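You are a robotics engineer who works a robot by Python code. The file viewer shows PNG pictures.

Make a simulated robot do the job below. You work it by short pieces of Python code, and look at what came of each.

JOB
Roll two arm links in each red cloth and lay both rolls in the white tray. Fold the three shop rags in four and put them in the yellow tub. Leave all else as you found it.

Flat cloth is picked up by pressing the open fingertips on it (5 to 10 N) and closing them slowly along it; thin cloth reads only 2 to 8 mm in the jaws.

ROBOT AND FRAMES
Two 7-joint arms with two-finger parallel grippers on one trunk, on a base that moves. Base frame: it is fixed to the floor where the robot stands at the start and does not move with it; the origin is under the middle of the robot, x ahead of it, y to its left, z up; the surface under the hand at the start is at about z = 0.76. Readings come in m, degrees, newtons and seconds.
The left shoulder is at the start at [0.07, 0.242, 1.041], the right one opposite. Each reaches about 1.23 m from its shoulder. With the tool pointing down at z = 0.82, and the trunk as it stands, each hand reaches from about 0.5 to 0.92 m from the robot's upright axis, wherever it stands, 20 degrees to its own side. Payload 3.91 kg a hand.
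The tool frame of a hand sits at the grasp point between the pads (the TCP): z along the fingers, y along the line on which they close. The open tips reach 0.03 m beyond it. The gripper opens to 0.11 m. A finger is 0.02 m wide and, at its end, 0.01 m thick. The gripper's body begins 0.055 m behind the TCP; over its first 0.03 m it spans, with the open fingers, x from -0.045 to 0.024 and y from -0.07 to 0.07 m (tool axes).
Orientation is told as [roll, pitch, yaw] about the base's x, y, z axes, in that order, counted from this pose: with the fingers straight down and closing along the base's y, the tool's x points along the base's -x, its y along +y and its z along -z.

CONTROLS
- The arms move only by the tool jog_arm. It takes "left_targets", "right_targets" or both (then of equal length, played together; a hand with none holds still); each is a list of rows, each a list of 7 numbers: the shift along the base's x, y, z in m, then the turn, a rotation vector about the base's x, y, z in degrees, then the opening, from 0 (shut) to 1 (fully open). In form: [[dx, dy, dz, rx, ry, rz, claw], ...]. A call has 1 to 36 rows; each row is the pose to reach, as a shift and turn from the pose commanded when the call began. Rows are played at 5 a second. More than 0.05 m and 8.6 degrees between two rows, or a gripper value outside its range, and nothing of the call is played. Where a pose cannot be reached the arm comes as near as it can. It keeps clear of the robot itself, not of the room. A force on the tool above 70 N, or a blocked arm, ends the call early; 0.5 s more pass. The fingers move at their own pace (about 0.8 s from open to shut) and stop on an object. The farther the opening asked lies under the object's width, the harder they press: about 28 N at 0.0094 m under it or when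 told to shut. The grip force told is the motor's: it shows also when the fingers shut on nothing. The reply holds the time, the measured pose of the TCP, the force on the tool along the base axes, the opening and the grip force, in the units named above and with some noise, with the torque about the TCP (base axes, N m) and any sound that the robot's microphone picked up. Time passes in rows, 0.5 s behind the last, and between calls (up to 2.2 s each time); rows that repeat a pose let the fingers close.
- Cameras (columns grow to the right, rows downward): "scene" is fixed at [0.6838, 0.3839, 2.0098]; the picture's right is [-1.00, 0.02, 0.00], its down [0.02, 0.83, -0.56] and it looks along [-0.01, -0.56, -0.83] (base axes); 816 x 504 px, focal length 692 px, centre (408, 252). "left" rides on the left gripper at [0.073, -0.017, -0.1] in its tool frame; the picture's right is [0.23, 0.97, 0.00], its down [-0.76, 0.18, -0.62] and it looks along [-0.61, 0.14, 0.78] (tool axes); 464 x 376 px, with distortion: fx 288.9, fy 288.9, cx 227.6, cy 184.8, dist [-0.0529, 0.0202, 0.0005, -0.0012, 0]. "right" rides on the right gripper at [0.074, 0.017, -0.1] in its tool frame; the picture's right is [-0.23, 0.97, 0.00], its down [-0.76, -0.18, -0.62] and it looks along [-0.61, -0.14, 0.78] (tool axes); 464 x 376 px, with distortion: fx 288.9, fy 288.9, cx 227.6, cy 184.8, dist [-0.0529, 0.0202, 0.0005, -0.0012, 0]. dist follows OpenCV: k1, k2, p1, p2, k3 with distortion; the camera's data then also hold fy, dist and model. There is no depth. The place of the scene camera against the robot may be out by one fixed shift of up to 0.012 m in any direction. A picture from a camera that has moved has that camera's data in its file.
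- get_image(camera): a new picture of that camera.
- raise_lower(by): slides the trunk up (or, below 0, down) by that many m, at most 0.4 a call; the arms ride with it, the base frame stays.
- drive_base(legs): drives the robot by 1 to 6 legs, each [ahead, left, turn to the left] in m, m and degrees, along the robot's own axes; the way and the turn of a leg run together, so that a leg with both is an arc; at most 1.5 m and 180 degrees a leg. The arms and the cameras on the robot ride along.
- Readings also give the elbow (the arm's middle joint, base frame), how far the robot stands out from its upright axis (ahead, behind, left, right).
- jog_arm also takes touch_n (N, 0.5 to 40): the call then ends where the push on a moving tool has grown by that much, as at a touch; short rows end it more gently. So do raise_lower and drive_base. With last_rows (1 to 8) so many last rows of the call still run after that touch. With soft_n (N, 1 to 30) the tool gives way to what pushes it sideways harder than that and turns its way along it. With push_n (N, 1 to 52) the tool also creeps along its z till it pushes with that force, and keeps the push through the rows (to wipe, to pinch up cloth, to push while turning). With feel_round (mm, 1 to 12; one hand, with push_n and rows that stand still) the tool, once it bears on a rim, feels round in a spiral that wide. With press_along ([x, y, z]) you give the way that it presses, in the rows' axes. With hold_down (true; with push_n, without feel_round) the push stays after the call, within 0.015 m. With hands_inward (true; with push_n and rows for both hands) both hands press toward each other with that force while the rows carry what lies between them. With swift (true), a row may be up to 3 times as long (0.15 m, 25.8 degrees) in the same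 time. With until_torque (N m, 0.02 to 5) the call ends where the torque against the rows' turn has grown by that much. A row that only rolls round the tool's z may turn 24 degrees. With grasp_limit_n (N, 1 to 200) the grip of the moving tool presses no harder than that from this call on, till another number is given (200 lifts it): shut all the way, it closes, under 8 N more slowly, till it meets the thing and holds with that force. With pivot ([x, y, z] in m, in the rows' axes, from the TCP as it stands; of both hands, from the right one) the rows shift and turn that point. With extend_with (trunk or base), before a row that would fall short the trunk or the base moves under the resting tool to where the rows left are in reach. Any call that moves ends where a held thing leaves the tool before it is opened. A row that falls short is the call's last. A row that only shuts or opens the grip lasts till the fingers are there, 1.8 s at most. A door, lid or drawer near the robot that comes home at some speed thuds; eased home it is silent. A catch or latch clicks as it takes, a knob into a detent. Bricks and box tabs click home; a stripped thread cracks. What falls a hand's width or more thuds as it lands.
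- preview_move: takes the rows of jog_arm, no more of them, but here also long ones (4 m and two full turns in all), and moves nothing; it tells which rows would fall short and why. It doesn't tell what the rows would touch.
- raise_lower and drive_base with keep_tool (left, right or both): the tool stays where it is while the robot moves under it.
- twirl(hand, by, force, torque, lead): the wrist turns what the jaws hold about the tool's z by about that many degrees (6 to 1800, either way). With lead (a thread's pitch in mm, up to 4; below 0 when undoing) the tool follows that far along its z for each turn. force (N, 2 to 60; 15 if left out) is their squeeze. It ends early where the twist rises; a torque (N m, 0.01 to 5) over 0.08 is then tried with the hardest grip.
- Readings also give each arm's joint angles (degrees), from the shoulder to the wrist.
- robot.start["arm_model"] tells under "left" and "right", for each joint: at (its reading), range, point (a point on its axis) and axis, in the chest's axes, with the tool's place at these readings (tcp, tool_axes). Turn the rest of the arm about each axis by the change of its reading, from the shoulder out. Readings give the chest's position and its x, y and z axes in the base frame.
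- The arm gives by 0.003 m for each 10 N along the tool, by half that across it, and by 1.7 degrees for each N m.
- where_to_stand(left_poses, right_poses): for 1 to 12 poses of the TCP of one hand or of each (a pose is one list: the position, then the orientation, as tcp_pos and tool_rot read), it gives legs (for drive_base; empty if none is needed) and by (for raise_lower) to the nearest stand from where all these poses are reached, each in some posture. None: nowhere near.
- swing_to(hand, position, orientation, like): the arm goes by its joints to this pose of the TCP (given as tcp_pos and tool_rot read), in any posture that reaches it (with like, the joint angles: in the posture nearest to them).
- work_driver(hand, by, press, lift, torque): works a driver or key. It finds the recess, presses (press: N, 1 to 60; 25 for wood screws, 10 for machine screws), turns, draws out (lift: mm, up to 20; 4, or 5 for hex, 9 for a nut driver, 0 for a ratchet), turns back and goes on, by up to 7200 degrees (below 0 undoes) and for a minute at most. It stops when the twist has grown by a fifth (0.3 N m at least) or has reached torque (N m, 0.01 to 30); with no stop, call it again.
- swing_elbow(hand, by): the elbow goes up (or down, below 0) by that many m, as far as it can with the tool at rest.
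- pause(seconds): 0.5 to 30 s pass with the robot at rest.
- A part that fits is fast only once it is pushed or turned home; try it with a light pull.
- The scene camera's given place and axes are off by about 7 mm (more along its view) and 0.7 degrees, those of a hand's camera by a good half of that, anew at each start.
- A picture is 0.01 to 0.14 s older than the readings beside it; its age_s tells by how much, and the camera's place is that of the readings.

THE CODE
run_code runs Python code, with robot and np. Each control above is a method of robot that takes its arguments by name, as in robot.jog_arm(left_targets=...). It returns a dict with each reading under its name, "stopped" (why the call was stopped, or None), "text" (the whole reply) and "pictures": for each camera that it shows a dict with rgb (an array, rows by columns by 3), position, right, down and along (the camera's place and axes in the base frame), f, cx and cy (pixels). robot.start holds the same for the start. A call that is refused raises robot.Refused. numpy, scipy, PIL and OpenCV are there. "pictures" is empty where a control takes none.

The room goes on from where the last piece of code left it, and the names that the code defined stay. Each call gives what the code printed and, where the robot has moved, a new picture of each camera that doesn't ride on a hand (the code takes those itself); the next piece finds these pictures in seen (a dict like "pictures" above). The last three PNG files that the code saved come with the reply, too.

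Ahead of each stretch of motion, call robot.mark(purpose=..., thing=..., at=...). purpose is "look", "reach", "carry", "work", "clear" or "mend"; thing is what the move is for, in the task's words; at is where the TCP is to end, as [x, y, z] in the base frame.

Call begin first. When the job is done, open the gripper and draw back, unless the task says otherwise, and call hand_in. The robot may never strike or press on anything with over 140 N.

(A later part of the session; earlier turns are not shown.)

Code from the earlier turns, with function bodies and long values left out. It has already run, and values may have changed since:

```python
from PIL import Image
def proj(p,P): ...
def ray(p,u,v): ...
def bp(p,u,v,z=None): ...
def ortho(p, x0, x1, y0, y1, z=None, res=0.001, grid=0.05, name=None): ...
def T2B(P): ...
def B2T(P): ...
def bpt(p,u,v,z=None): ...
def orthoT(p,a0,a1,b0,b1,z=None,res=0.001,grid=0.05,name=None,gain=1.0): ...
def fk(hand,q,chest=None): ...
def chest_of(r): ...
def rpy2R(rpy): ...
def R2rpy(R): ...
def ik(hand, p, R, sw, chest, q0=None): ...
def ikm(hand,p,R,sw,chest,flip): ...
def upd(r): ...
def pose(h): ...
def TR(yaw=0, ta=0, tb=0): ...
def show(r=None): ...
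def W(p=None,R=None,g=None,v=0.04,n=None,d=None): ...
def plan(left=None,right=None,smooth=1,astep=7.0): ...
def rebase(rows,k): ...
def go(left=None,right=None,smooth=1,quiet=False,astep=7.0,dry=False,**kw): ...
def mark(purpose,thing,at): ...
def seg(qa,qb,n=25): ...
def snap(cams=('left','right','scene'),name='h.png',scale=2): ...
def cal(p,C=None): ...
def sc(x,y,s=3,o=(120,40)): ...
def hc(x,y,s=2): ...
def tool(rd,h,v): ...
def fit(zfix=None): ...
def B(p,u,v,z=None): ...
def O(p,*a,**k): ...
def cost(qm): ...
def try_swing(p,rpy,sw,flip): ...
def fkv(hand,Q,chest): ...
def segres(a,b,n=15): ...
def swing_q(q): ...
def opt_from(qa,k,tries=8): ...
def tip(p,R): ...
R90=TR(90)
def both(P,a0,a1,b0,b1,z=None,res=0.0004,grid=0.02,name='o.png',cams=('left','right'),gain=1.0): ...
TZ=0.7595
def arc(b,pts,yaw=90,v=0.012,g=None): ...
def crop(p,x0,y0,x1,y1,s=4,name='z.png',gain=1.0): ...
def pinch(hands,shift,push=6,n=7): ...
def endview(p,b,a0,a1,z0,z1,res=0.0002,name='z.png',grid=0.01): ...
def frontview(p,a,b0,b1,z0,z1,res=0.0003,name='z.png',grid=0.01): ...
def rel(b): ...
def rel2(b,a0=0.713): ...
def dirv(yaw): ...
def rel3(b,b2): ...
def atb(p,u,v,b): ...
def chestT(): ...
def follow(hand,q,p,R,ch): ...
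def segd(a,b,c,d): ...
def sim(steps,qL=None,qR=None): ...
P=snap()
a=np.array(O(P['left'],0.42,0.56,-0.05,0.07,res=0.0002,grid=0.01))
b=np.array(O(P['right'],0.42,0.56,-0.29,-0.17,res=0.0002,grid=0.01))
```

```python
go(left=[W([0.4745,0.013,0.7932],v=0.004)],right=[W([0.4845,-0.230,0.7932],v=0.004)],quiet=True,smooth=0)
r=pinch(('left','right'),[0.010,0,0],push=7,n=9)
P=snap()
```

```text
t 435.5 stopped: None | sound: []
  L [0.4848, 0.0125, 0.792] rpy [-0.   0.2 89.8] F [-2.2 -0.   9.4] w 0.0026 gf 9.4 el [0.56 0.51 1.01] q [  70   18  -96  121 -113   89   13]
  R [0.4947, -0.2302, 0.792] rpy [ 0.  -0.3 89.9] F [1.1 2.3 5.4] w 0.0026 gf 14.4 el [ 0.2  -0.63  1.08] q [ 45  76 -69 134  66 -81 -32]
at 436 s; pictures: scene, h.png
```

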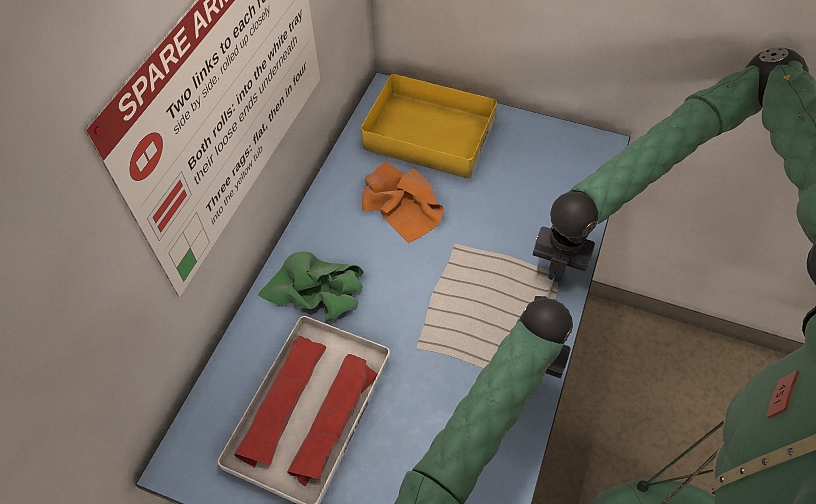

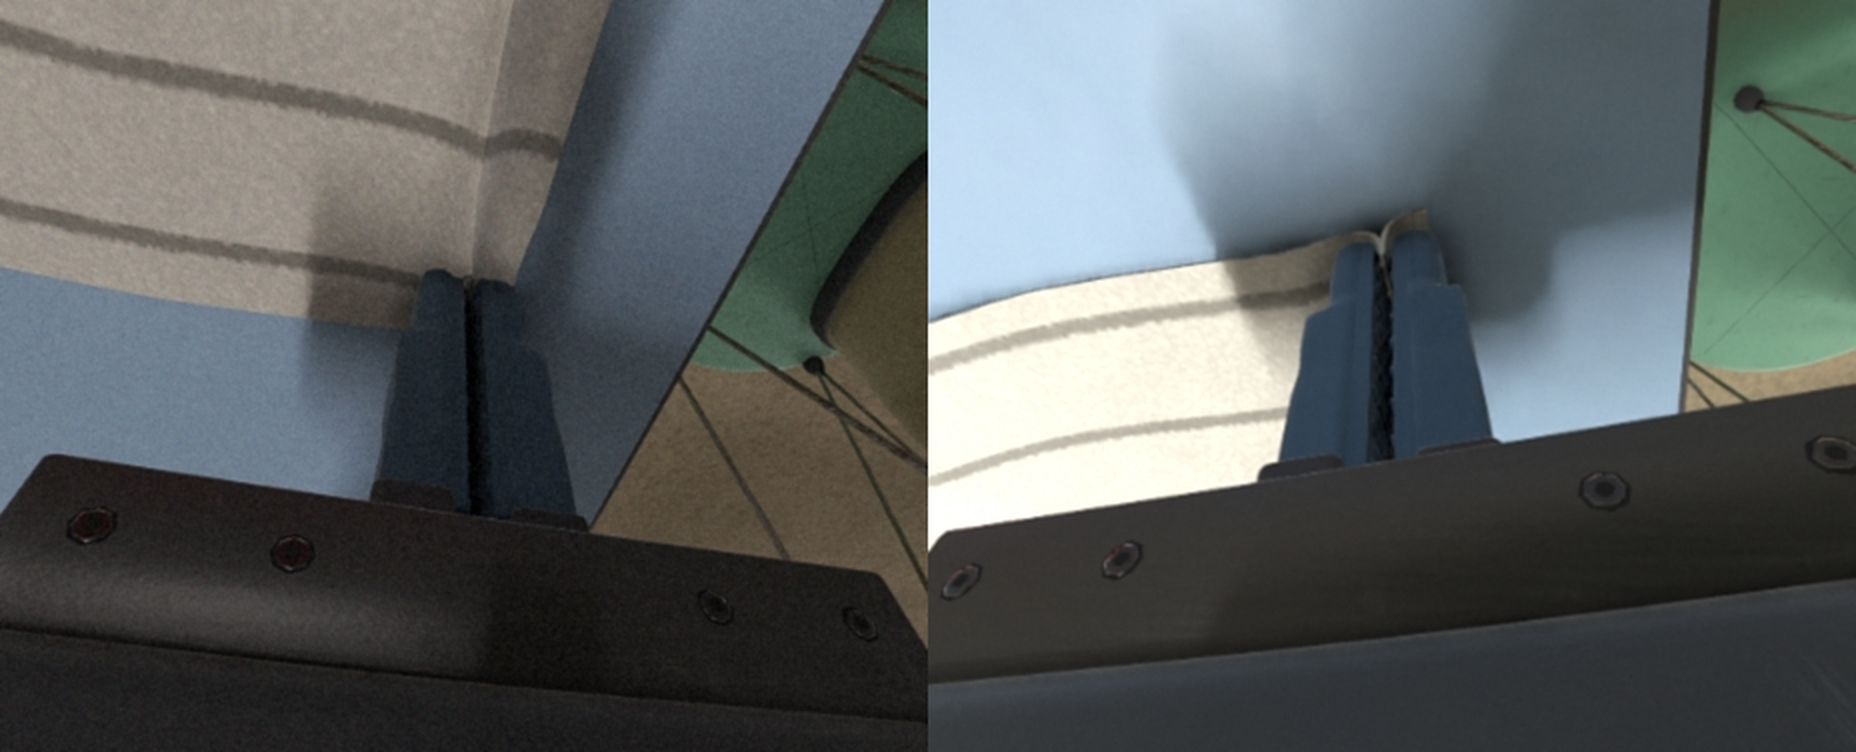

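```python
O(P['scene'],0.42,0.78,-0.30,0.10,res=0.0004,grid=0.02,name='s.png')
print(r['text'][-300:])
```

```text
urn about the tool's z of: [210.0, -140.0]
trunk travel left (down, up): [-0.634, 0.306]
robot x, y, heading: [0.0457, 0.1251, -22.0]
stands out: [0.66, 0.27, 0.45, 0.85]
chest position: [0.0546, 0.1169, 1.1878]
chest axes: [[0.928, -0.3725, -0.0068], [0.3725, 0.928, 0.0032], [0.0052, -0.0055, 1.0]]
at 436 s; pictures: s.png
```

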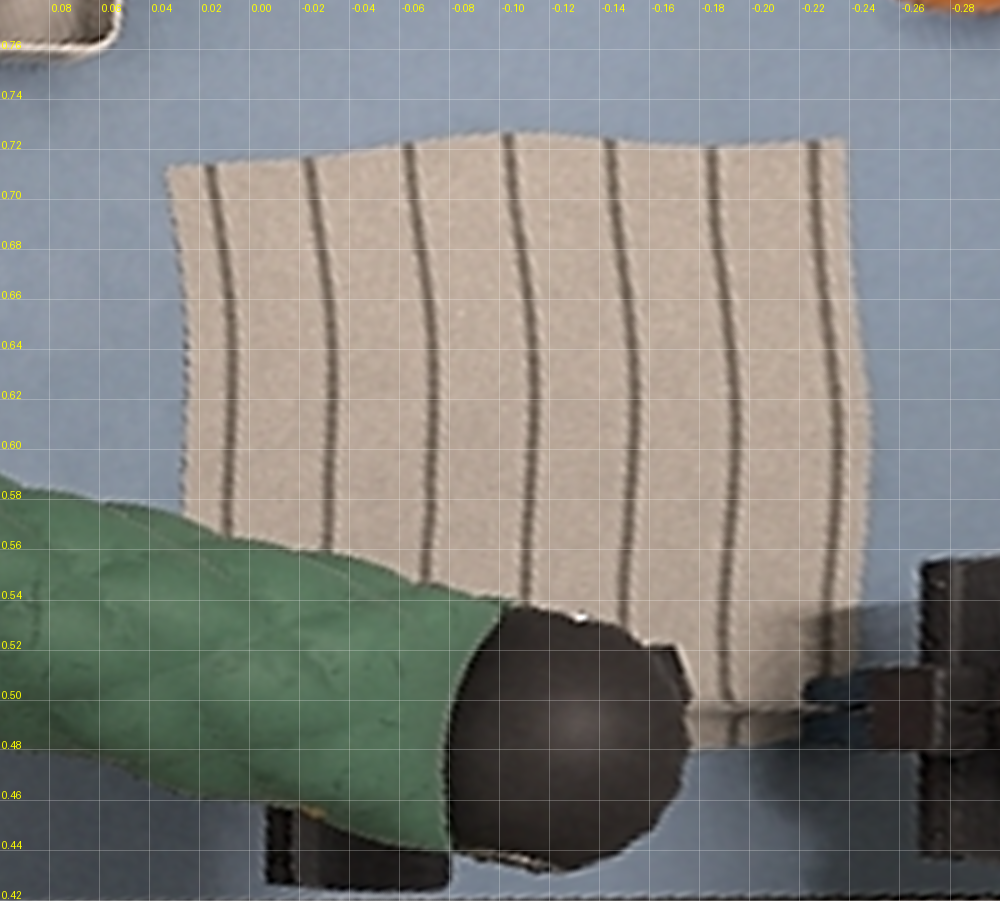

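```python
def foldarc(p0,p1,H=0.07,t1=-20,zend=0.012,yaw=90,v=0.022,sgn=1):
    ws=[]
    for th in (25,55,90,125,152,172):
        s=(1-np.cos(np.radians(th)))/2; p=np.array(p0)+(np.array(p1)-np.array(p0))*s
        z=max(H*np.sin(np.radians(th)),0)+0.002+(zend-0.002)*s*s; t=t1*min(1,s*1.1)
        R=TR(yaw,t*sgn); ws.append(W(tip([p[0],p[1],TZ+z],R),R,v=v if th<150 else 0.012))
    R=TR(yaw,t1*sgn); ws.append(W(tip([p1[0],p1[1],TZ+zend],R),R,v=0.008)); return ws
mark('work','striped rag: first fold',[0.677,0.02,0.80])
r=go(left=foldarc((0.485,0.0125),(0.667,0.0205)),right=foldarc((0.495,-0.230),(0.679,-0.226)))
P=snap()
a=np.array(O(P['left'],0.56,0.76,-0.06,0.08,res=0.00025,grid=0.01)); b=np.array(O(P['right'],0.56,0.76,-0.29,-0.15,res=0.00025,grid=0.01))
Image.fromarray(np.hstack([a,b])).save('o.png')
O(P['scene'],0.50,0.78,-0.30,0.10,res=0.0004,grid=0.02,name='s.png')
```

```text
t 439.9 stopped: None | sound: []
  L [0.6771, 0.0206, 0.7975] rpy [19.9  0.  90.1] F [-0.5 -4.3  2.7] w 0.0026 gf 8.6 el [0.57 0.5  1.02] q [ 71  17 -88  92 -90  92 -15]
  R [0.6892, -0.2252, 0.7964] rpy [19.9  0.  90.1] F [0.9 4.2 0.4] w 0.0026 gf 14.6 el [ 0.35 -0.54  1.01] q [  56   55  -67  102   84 -102  -46]
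at 440 s; pictures: scene, h.png, o.png, s.png
```

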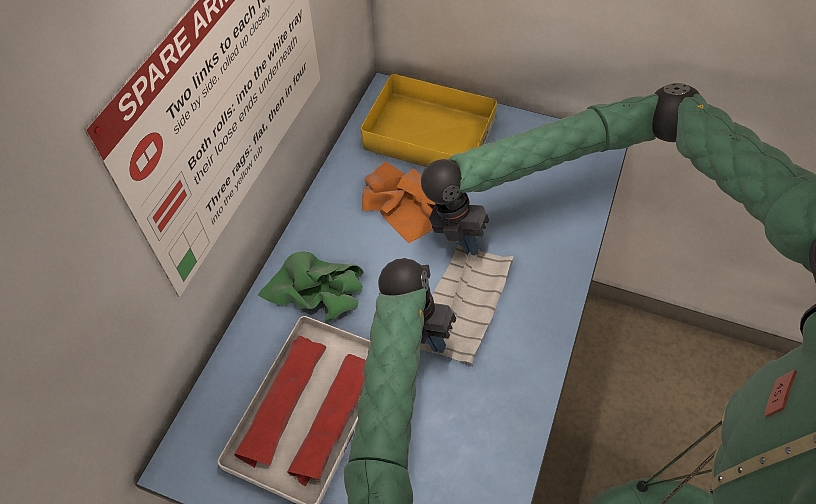

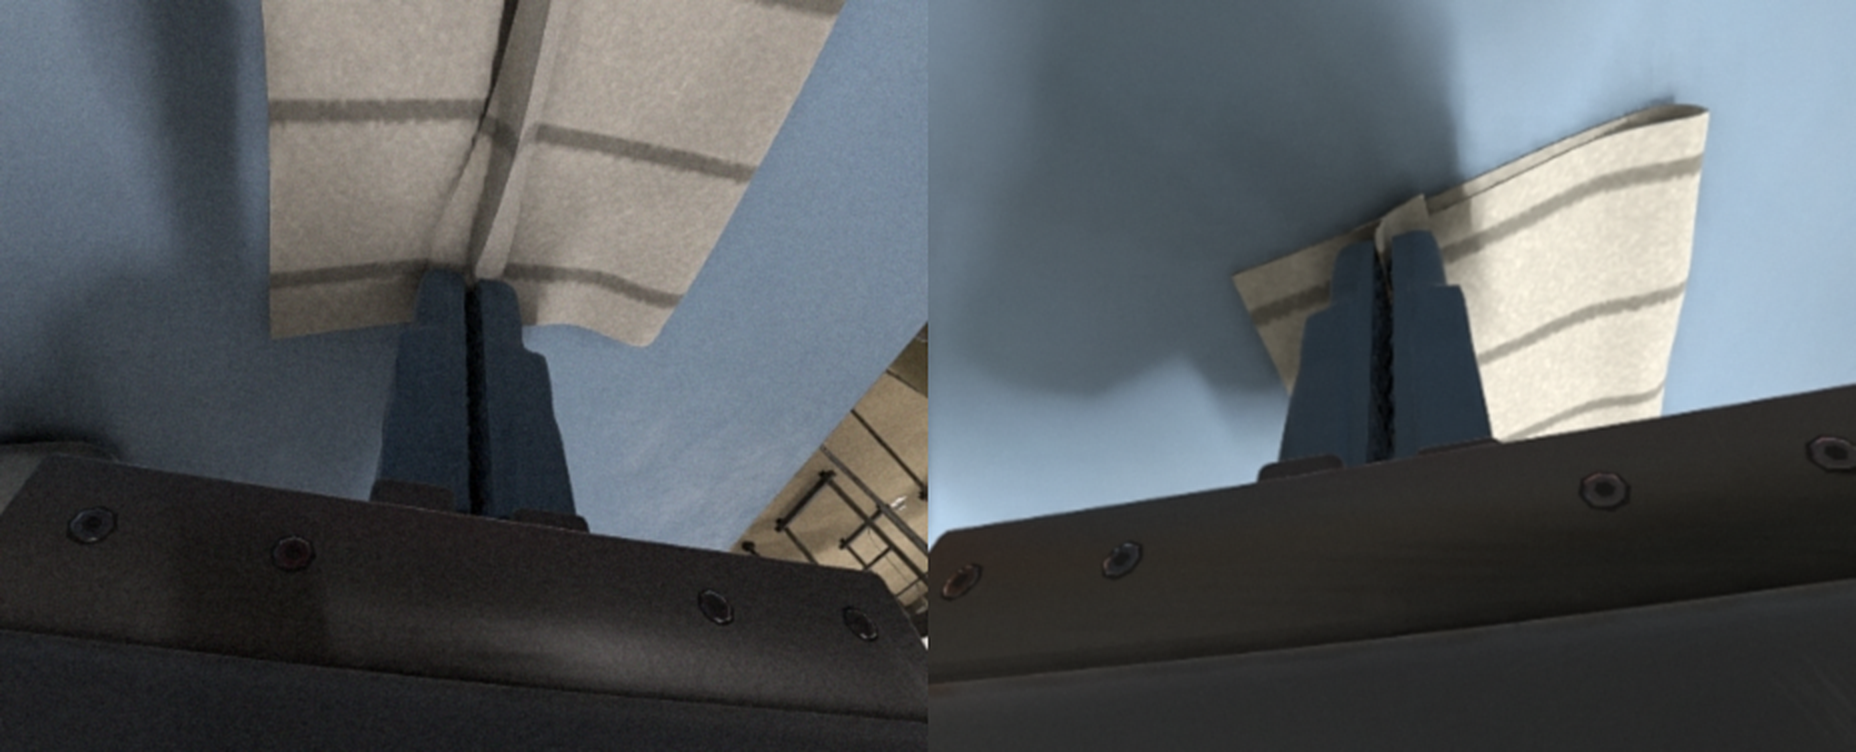

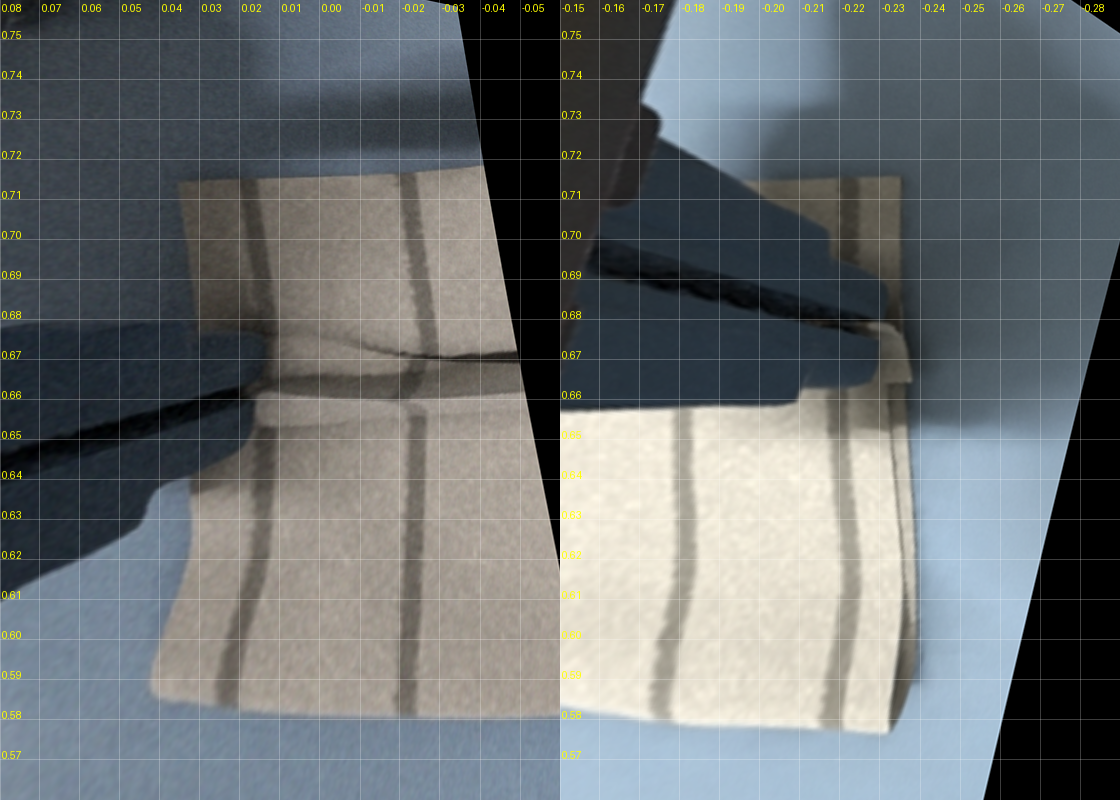

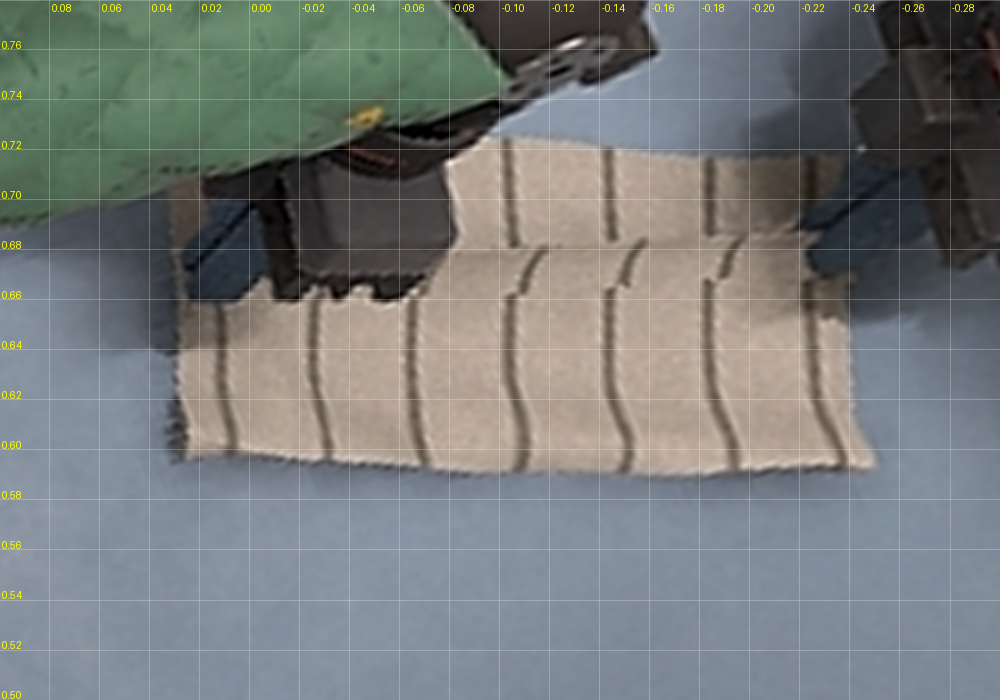

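```python
show()
```

```text
t 439.9 stopped: None | sound: []
  L [0.6771, 0.0206, 0.7975] rpy [19.9  0.  90.1] F [-0.5 -4.3  2.7] w 0.0026 gf 8.6 el [0.57 0.5  1.02] q [ 71  17 -88  92 -90  92 -15]
  R [0.6892, -0.2252, 0.7964] rpy [19.9  0.  90.1] F [0.9 4.2 0.4] w 0.0026 gf 14.6 el [ 0.35 -0.54  1.01] q [  56   55  -67  102   84 -102  -46]
at 440 s; pictures: none, as the robot has not moved
```

```python
P=snap()
O(P['scene'],0.42,1.1,-0.7,0.46,res=0.001,grid=0.05,name='s.png')
both(P,0.56,0.76,-0.28,0.08,res=0.0005,name='o.png')
```

```text
at 440 s; pictures: h.png, s.png, o.png
```

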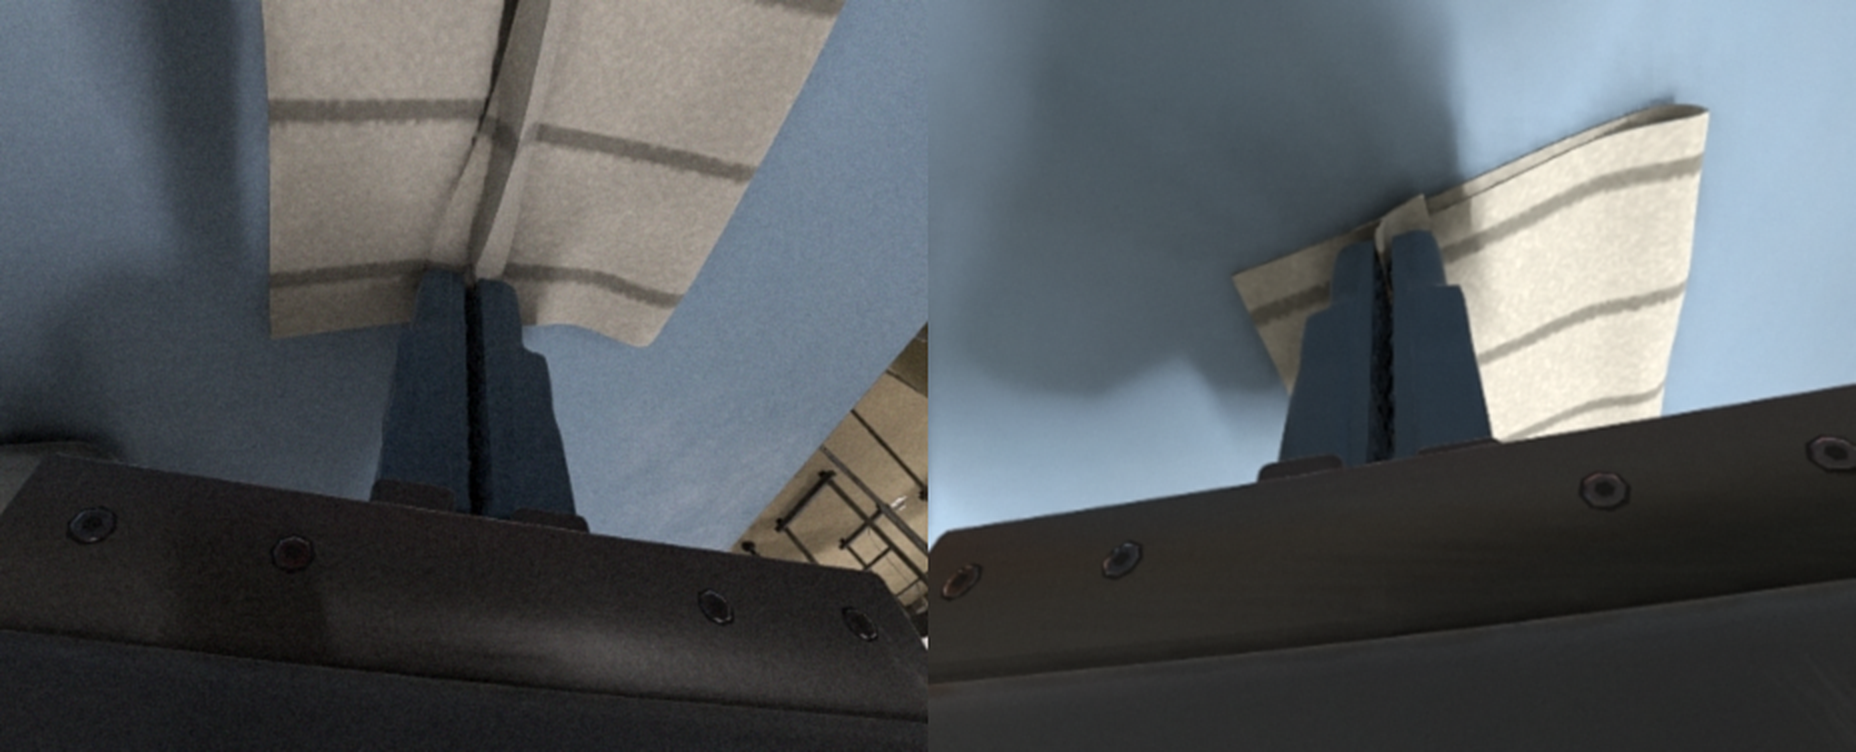

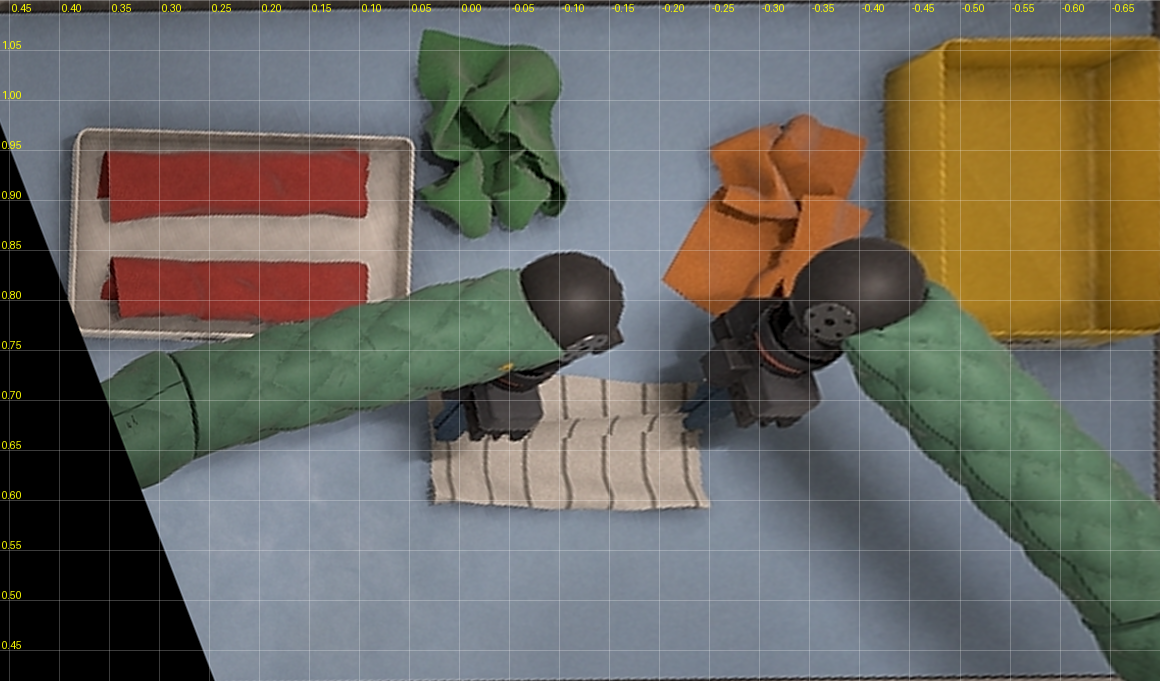

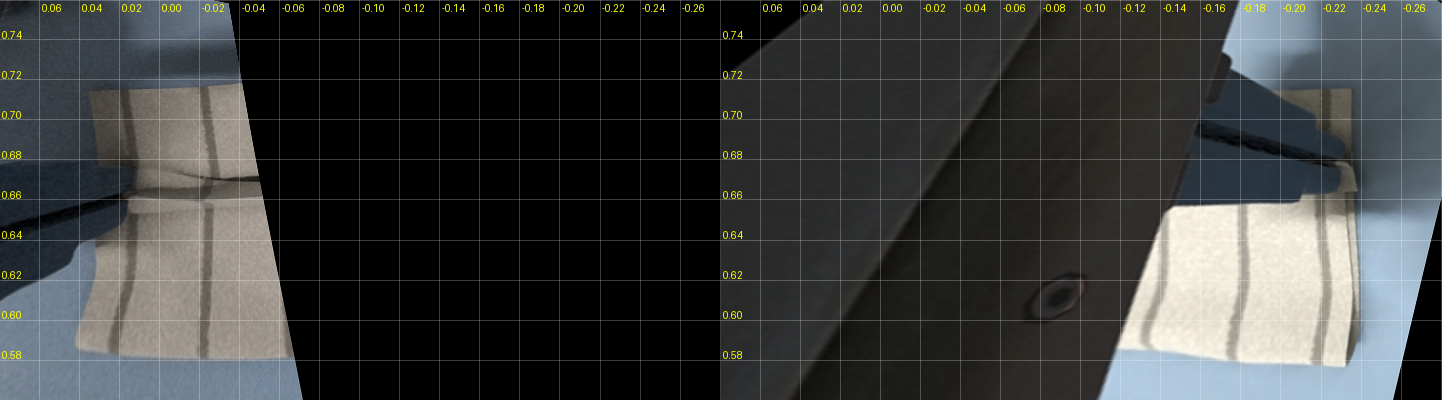

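```python
mark('work','striped rag: lay the edge of the first fold',[0.72,-0.10,0.83])
def brush(b,a0):
    ws=[]
    R=TR(90,-18); ws.append(W(tip([a0,b,TZ+0.010],R),R,n=2))
    R=TR(90,-14); ws.append(W(tip([a0,b,TZ+0.012],R),R,g=0.030,n=4))
    R=TR(90,-6); ws.append(W(tip([a0+0.002,b,TZ+0.0075],R),R,n=2))
    R=TR(90,0); ws.append(W(tip([a0+0.030,b,TZ+0.0065],R),R,v=0.009))
    ws.append(W(tip([a0+0.062,b,TZ+0.0065],R),R,v=0.009))
    ws.append(W(tip([a0+0.066,b,TZ+0.03],R),R,v=0.012))
    ws.append(W(tip([a0+0.04,b,TZ+0.08],R),R,v=0.025))
    return ws
r=go(left=brush(0.018,0.671),right=brush(-0.224,0.674))
P=snap()
O(P['scene'],0.42,1.1,-0.7,0.46,res=0.001,grid=0.05,name='s.png')
both(P,0.56,0.76,-0.28,0.08,res=0.0005,name='o.png')
```

```text
t 444.5 stopped: None | sound: []
  L [0.7112, 0.0184, 0.8687] rpy [ 0.1 -0.2 89.9] F [-0.3 -0.1 -0.5] w 0.0304 gf 0.0 el [0.58 0.51 1.08] q [  78   18  -88   99 -102   89  -10]
  R [0.7144, -0.2248, 0.8695] rpy [ 0.3  0.  90.1] F [1.  0.5 0.2] w 0.0297 gf 0.0 el [ 0.34 -0.56  1.04] q [ 58  59 -63 110  75 -94 -44]
at 445 s; pictures: scene, h.png, s.png, o.png
```

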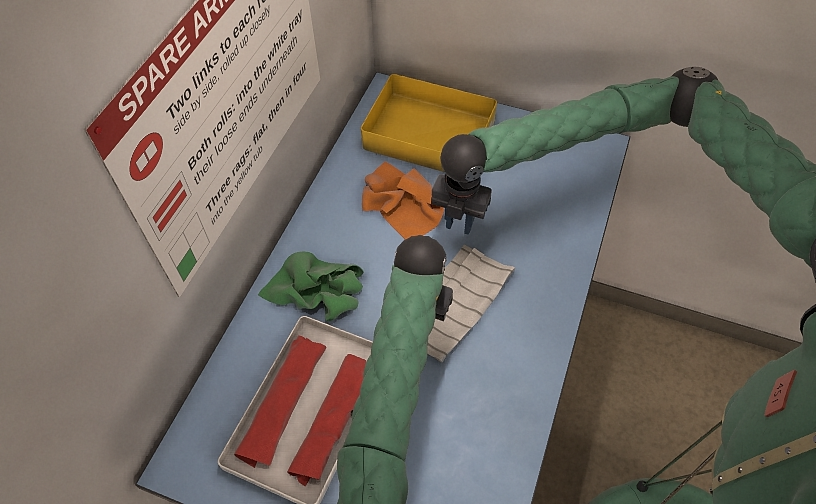

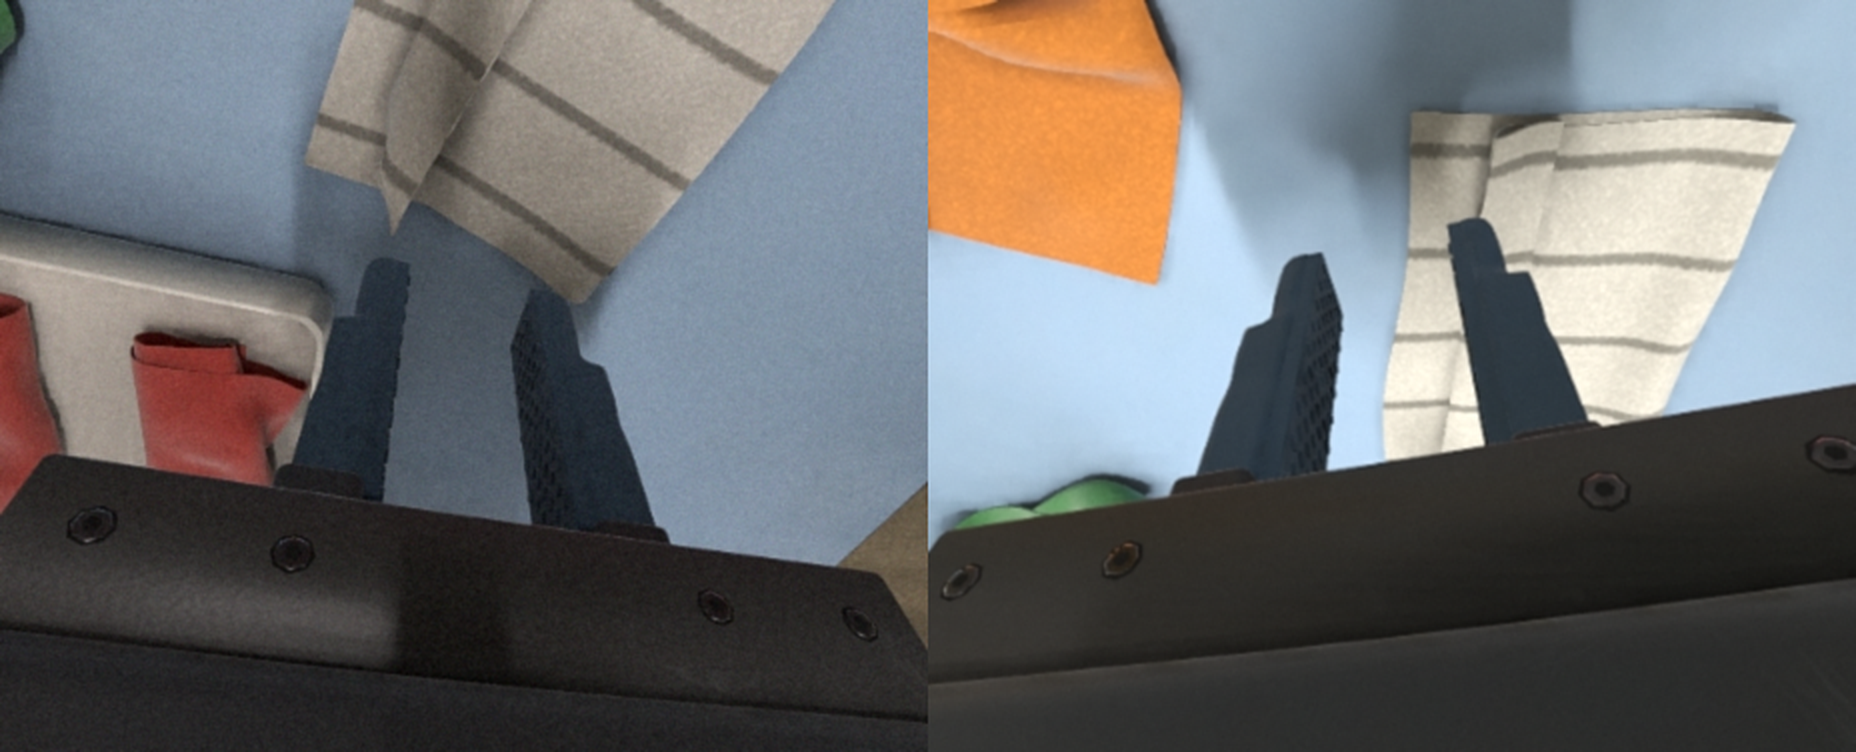

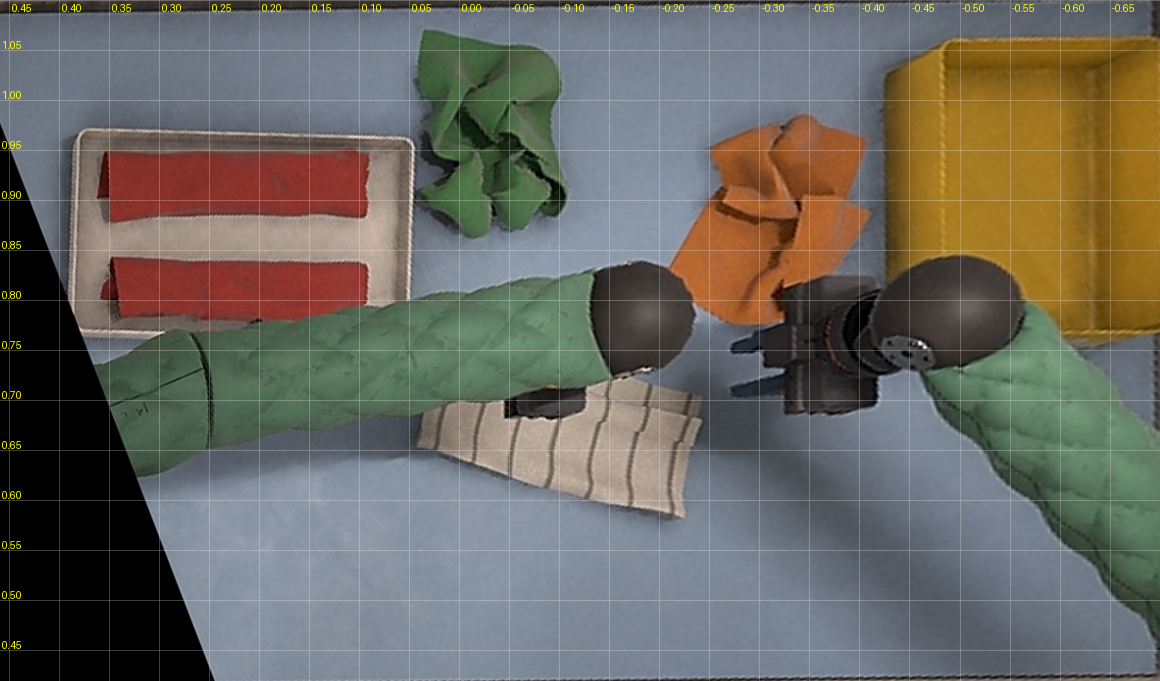

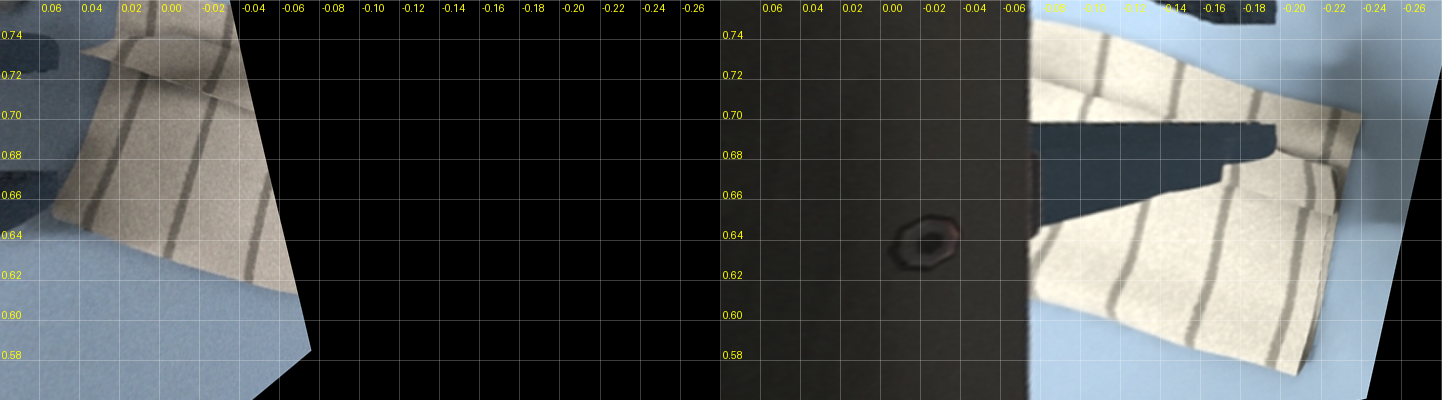

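```python
both(P,0.55,0.82,-0.28,0.10,res=0.0005,name='o.png',z=TZ+0.003)
crop(P['left'],130,0,430,170,s=5,name='z.png',gain=1.3)
crop(P['right'],220,30,450,240,s=5,name='z2.png',gain=0.9)
```

```text
at 445 s; pictures: o.png, z.png, z2.png
```

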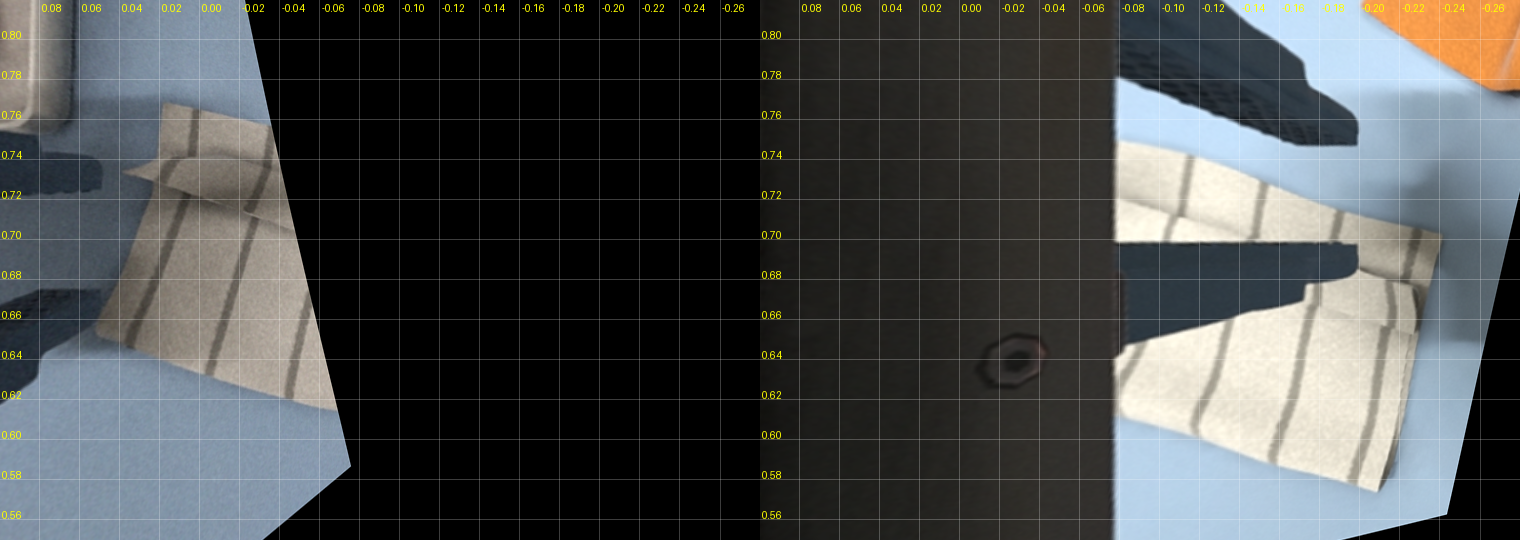

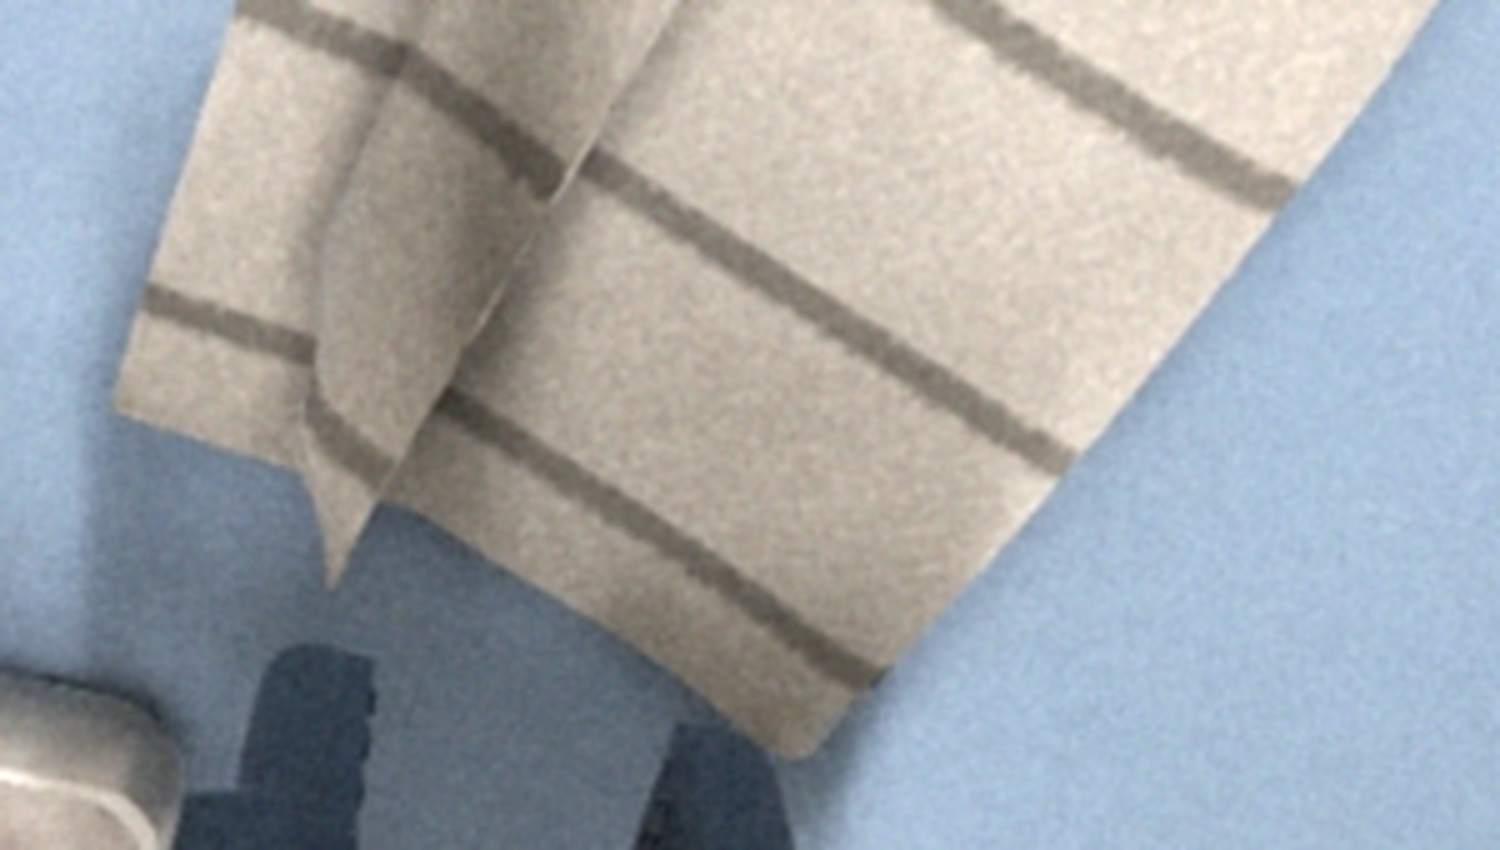

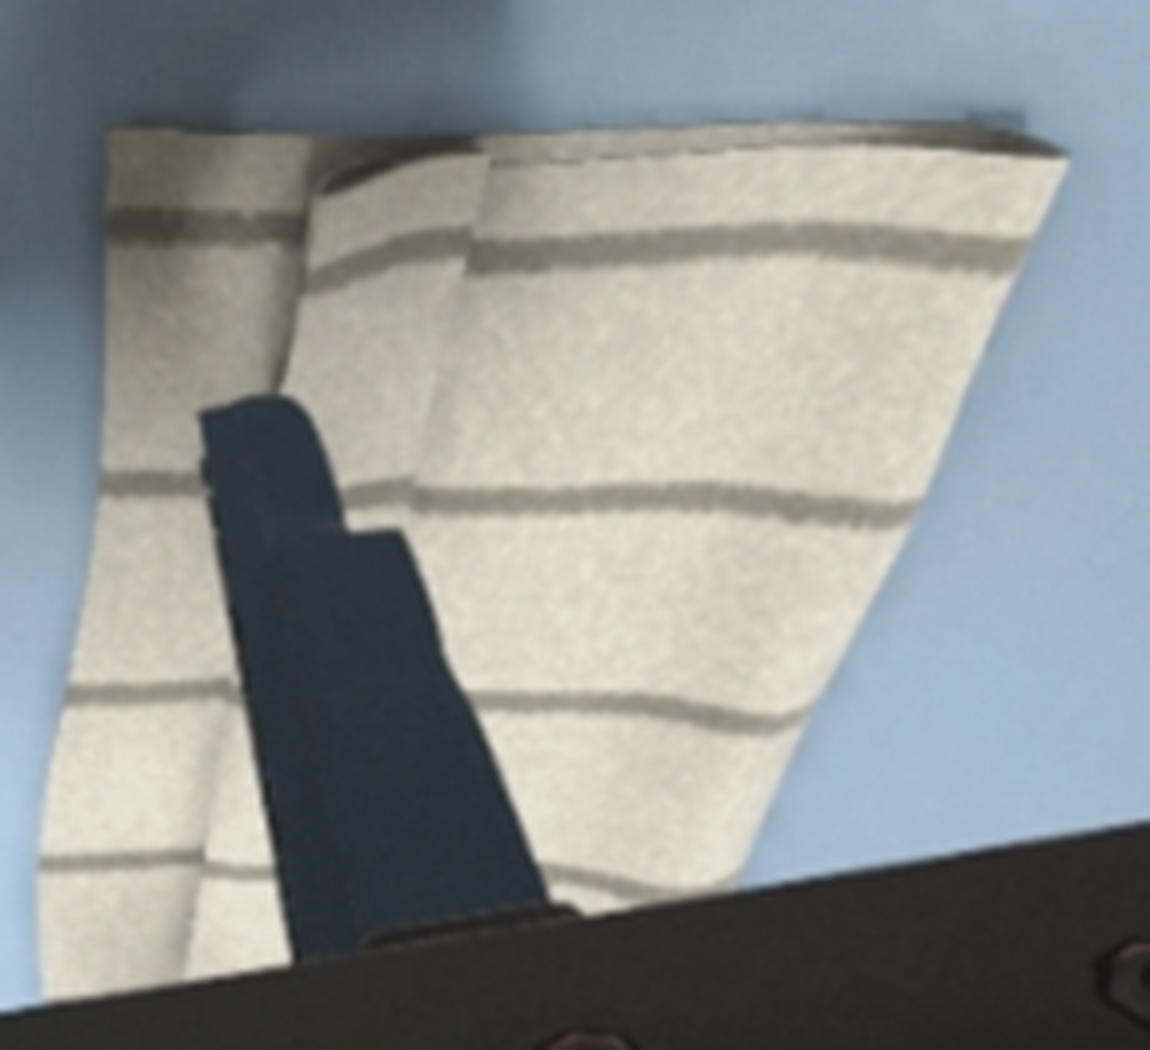

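```python
def ray(p,u,v):
    o=B2T(np.array(cal(p)['position'])); q=np.array(B(p,u,v,TZ)); q=np.r_[q[:2],TZ]; d=q-o; return o,d/np.linalg.norm(d)
def onplane(p,u,v,q0,q1):
    o,d=ray(p,u,v); t=np.array(q1[:2])-np.array(q0[:2]); n=np.array([-t[1],t[0],0]); s=((np.r_[q0[:2],0]-o)@n)/(d@n); x=o+s*d; x[2]-=TZ; return x.round(4)
L=P['left']; c=lambda x,y:(130+x/5,y/5)
s1=[B(L,*c(445,400),TZ+0.004),B(L,*c(880,675),TZ+0.006)]; s2=[B(L,*c(590,160),TZ+0.004),B(L,*c(1070,465),TZ+0.006)]
print(s1,s2)
print('stripe1 free',onplane(L,*c(385,470),*s1),'hinge',onplane(L,*c(310,405),*s1))
print('stripe2 free',onplane(L,*c(560,185),*s2),'hinge',onplane(L,*c(405,62),*s2))
for z in (0.005,0.01,0.015,0.02,0.025,0.03): print(z,np.round(B(L,*c(333,590),TZ+z),4))
print('FL',B(L,*c(115,410),TZ+0.002),'hingeL',B(L,*c(303,470),TZ+0.003),'NL',B(L,*c(815,755),TZ+0.005))
Rr=P['right']; c2=lambda x,y:(220+x/5,30+y/5)
print('FR',B(Rr,*c2(108,132),TZ+0.002),'hingeR',B(Rr,*c2(315,195),TZ+0.008),'free R',B(Rr,*c2(490,153),TZ+0.005),'NR',B(Rr,*c2(1068,158),TZ+0.006))
print('hinge 4',B(Rr,*c2(203,865),TZ+0.005),'edge4',B(Rr,*c2(40,865),TZ+0.002))
print(B2T(np.array(L['position'])),B2T(np.array(Rr['position'])))
crop(P['scene'],410,235,530,370,s=8,name='z.png')
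```

```text
Traceback (most recent call last):
  File "code2", line 26, in bp
    d=ray(p,u,v); o=np.array(p['position'])
  File "code130", line 2, in ray
    o=B2T(np.array(cal(p)['position'])); q=np.array(B(p,u,v,TZ)); q=np.r_[q[:2],TZ]; d=q-o; return o,d/np.linalg.norm(d)
                                                    ~^^^^^^^^^^
  File "code13", line 3, in B
    def B(p,u,v,z=None): return bpt(cal(p),u,v,z)
                                    ~~~^^^
  File "code12", line 6, in cal
    C=C or CAL; x=C[p['cam']]; M=np.stack([p['right'],p['down'],p['along']],1)
                                 ~~~~~~~~^^^^^^^^^^^^^^^^^^^^^^^^^^^^^^^^^^^^^
RecursionError: maximum recursion depth exceeded
at 445 s; pictures: none, as the robot has not moved
```

```python
import linecache
src=''.join(linecache.getlines('code2')); exec(src[src.index('def ray'):src.index('def bp')])
def rayT(p,u,v):
    o=B2T(np.array(cal(p)['position'])); q=np.array(B(p,u,v,TZ)); q=np.r_[q[:2],TZ]; d=q-o; return o,d/np.linalg.norm(d)
def onplane(p,u,v,q0,q1):
    o,d=rayT(p,u,v); t=np.array(q1[:2])-np.array(q0[:2]); n=np.array([-t[1],t[0],0]); s=((np.r_[q0[:2],0]-o)@n)/(d@n); x=o+s*d; x[2]-=TZ; return x.round(4)
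L=P['left']; c1=lambda x,y:(130+x/5,y/5)
s1=[B(L,*c1(445,400),TZ+0.004),B(L,*c1(880,675),TZ+0.006)]; s2=[B(L,*c1(590,160),TZ+0.004),B(L,*c1(1070,465),TZ+0.006)]
print(s1,s2)
print('stripe1 free',onplane(L,*c1(385,470),*s1),'hinge',onplane(L,*c1(310,405),*s1))
print('stripe2 free',onplane(L,*c1(560,185),*s2),'hinge',onplane(L,*c1(405,62),*s2))
for z in (0.005,0.01,0.015,0.02,0.025,0.03): print(z,np.round(B(L,*c1(333,590),TZ+z),4))
print('FL',B(L,*c1(115,410),TZ+0.002),'hingeL',B(L,*c1(303,470),TZ+0.003),'NL',B(L,*c1(815,755),TZ+0.005))
Rr=P['right']; c2=lambda x,y:(220+x/5,30+y/5)
print('FR',B(Rr,*c2(108,132),TZ+0.002),'hingeR',B(Rr,*c2(315,195),TZ+0.008),'free R',B(Rr,*c2(490,153),TZ+0.005),'NR',B(Rr,*c2(1068,158),TZ+0.006))
print('hinge 4',B(Rr,*c2(203,865),TZ+0.005),'edge4',B(Rr,*c2(40,865),TZ+0.002))
print(B2T(np.array(L['position'])),B2T(np.array(Rr['position'])))
crop(P['scene'],410,235,530,370,s=8,name='z.png')
```

```text
[array([0.723, 0.007, 0.763]), array([0.647, 0.033, 0.765])] [array([ 0.711, -0.028,  0.763]), array([ 0.633, -0.005,  0.765])]
stripe1 free [0.729 0.004 0.04 ] hinge [0.739 0.001 0.034]
stripe2 free [ 0.716 -0.029  0.032] hinge [ 0.736 -0.035  0.015]
0.005 [0.733 0.038 0.764]
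0.01 [0.733 0.036 0.769]
0.015 [0.733 0.034 0.774]
0.02 [0.733 0.031 0.779]
0.025 [0.733 0.029 0.784]
0.03 [0.733 0.026 0.789]
FL [0.768 0.019 0.761] hingeL [0.741 0.022 0.762] NL [0.652 0.05  0.764]
FR [ 0.703 -0.24   0.761] hingeR [ 0.677 -0.228  0.767] free R [ 0.653 -0.227  0.764] NR [ 0.576 -0.21   0.765]
hinge 4 [ 0.712 -0.109  0.764] edge4 [ 0.742 -0.114  0.761]
[ 0.729 -0.056  0.968] [ 0.697 -0.298  0.969]
at 445 s; pictures: z.png
```

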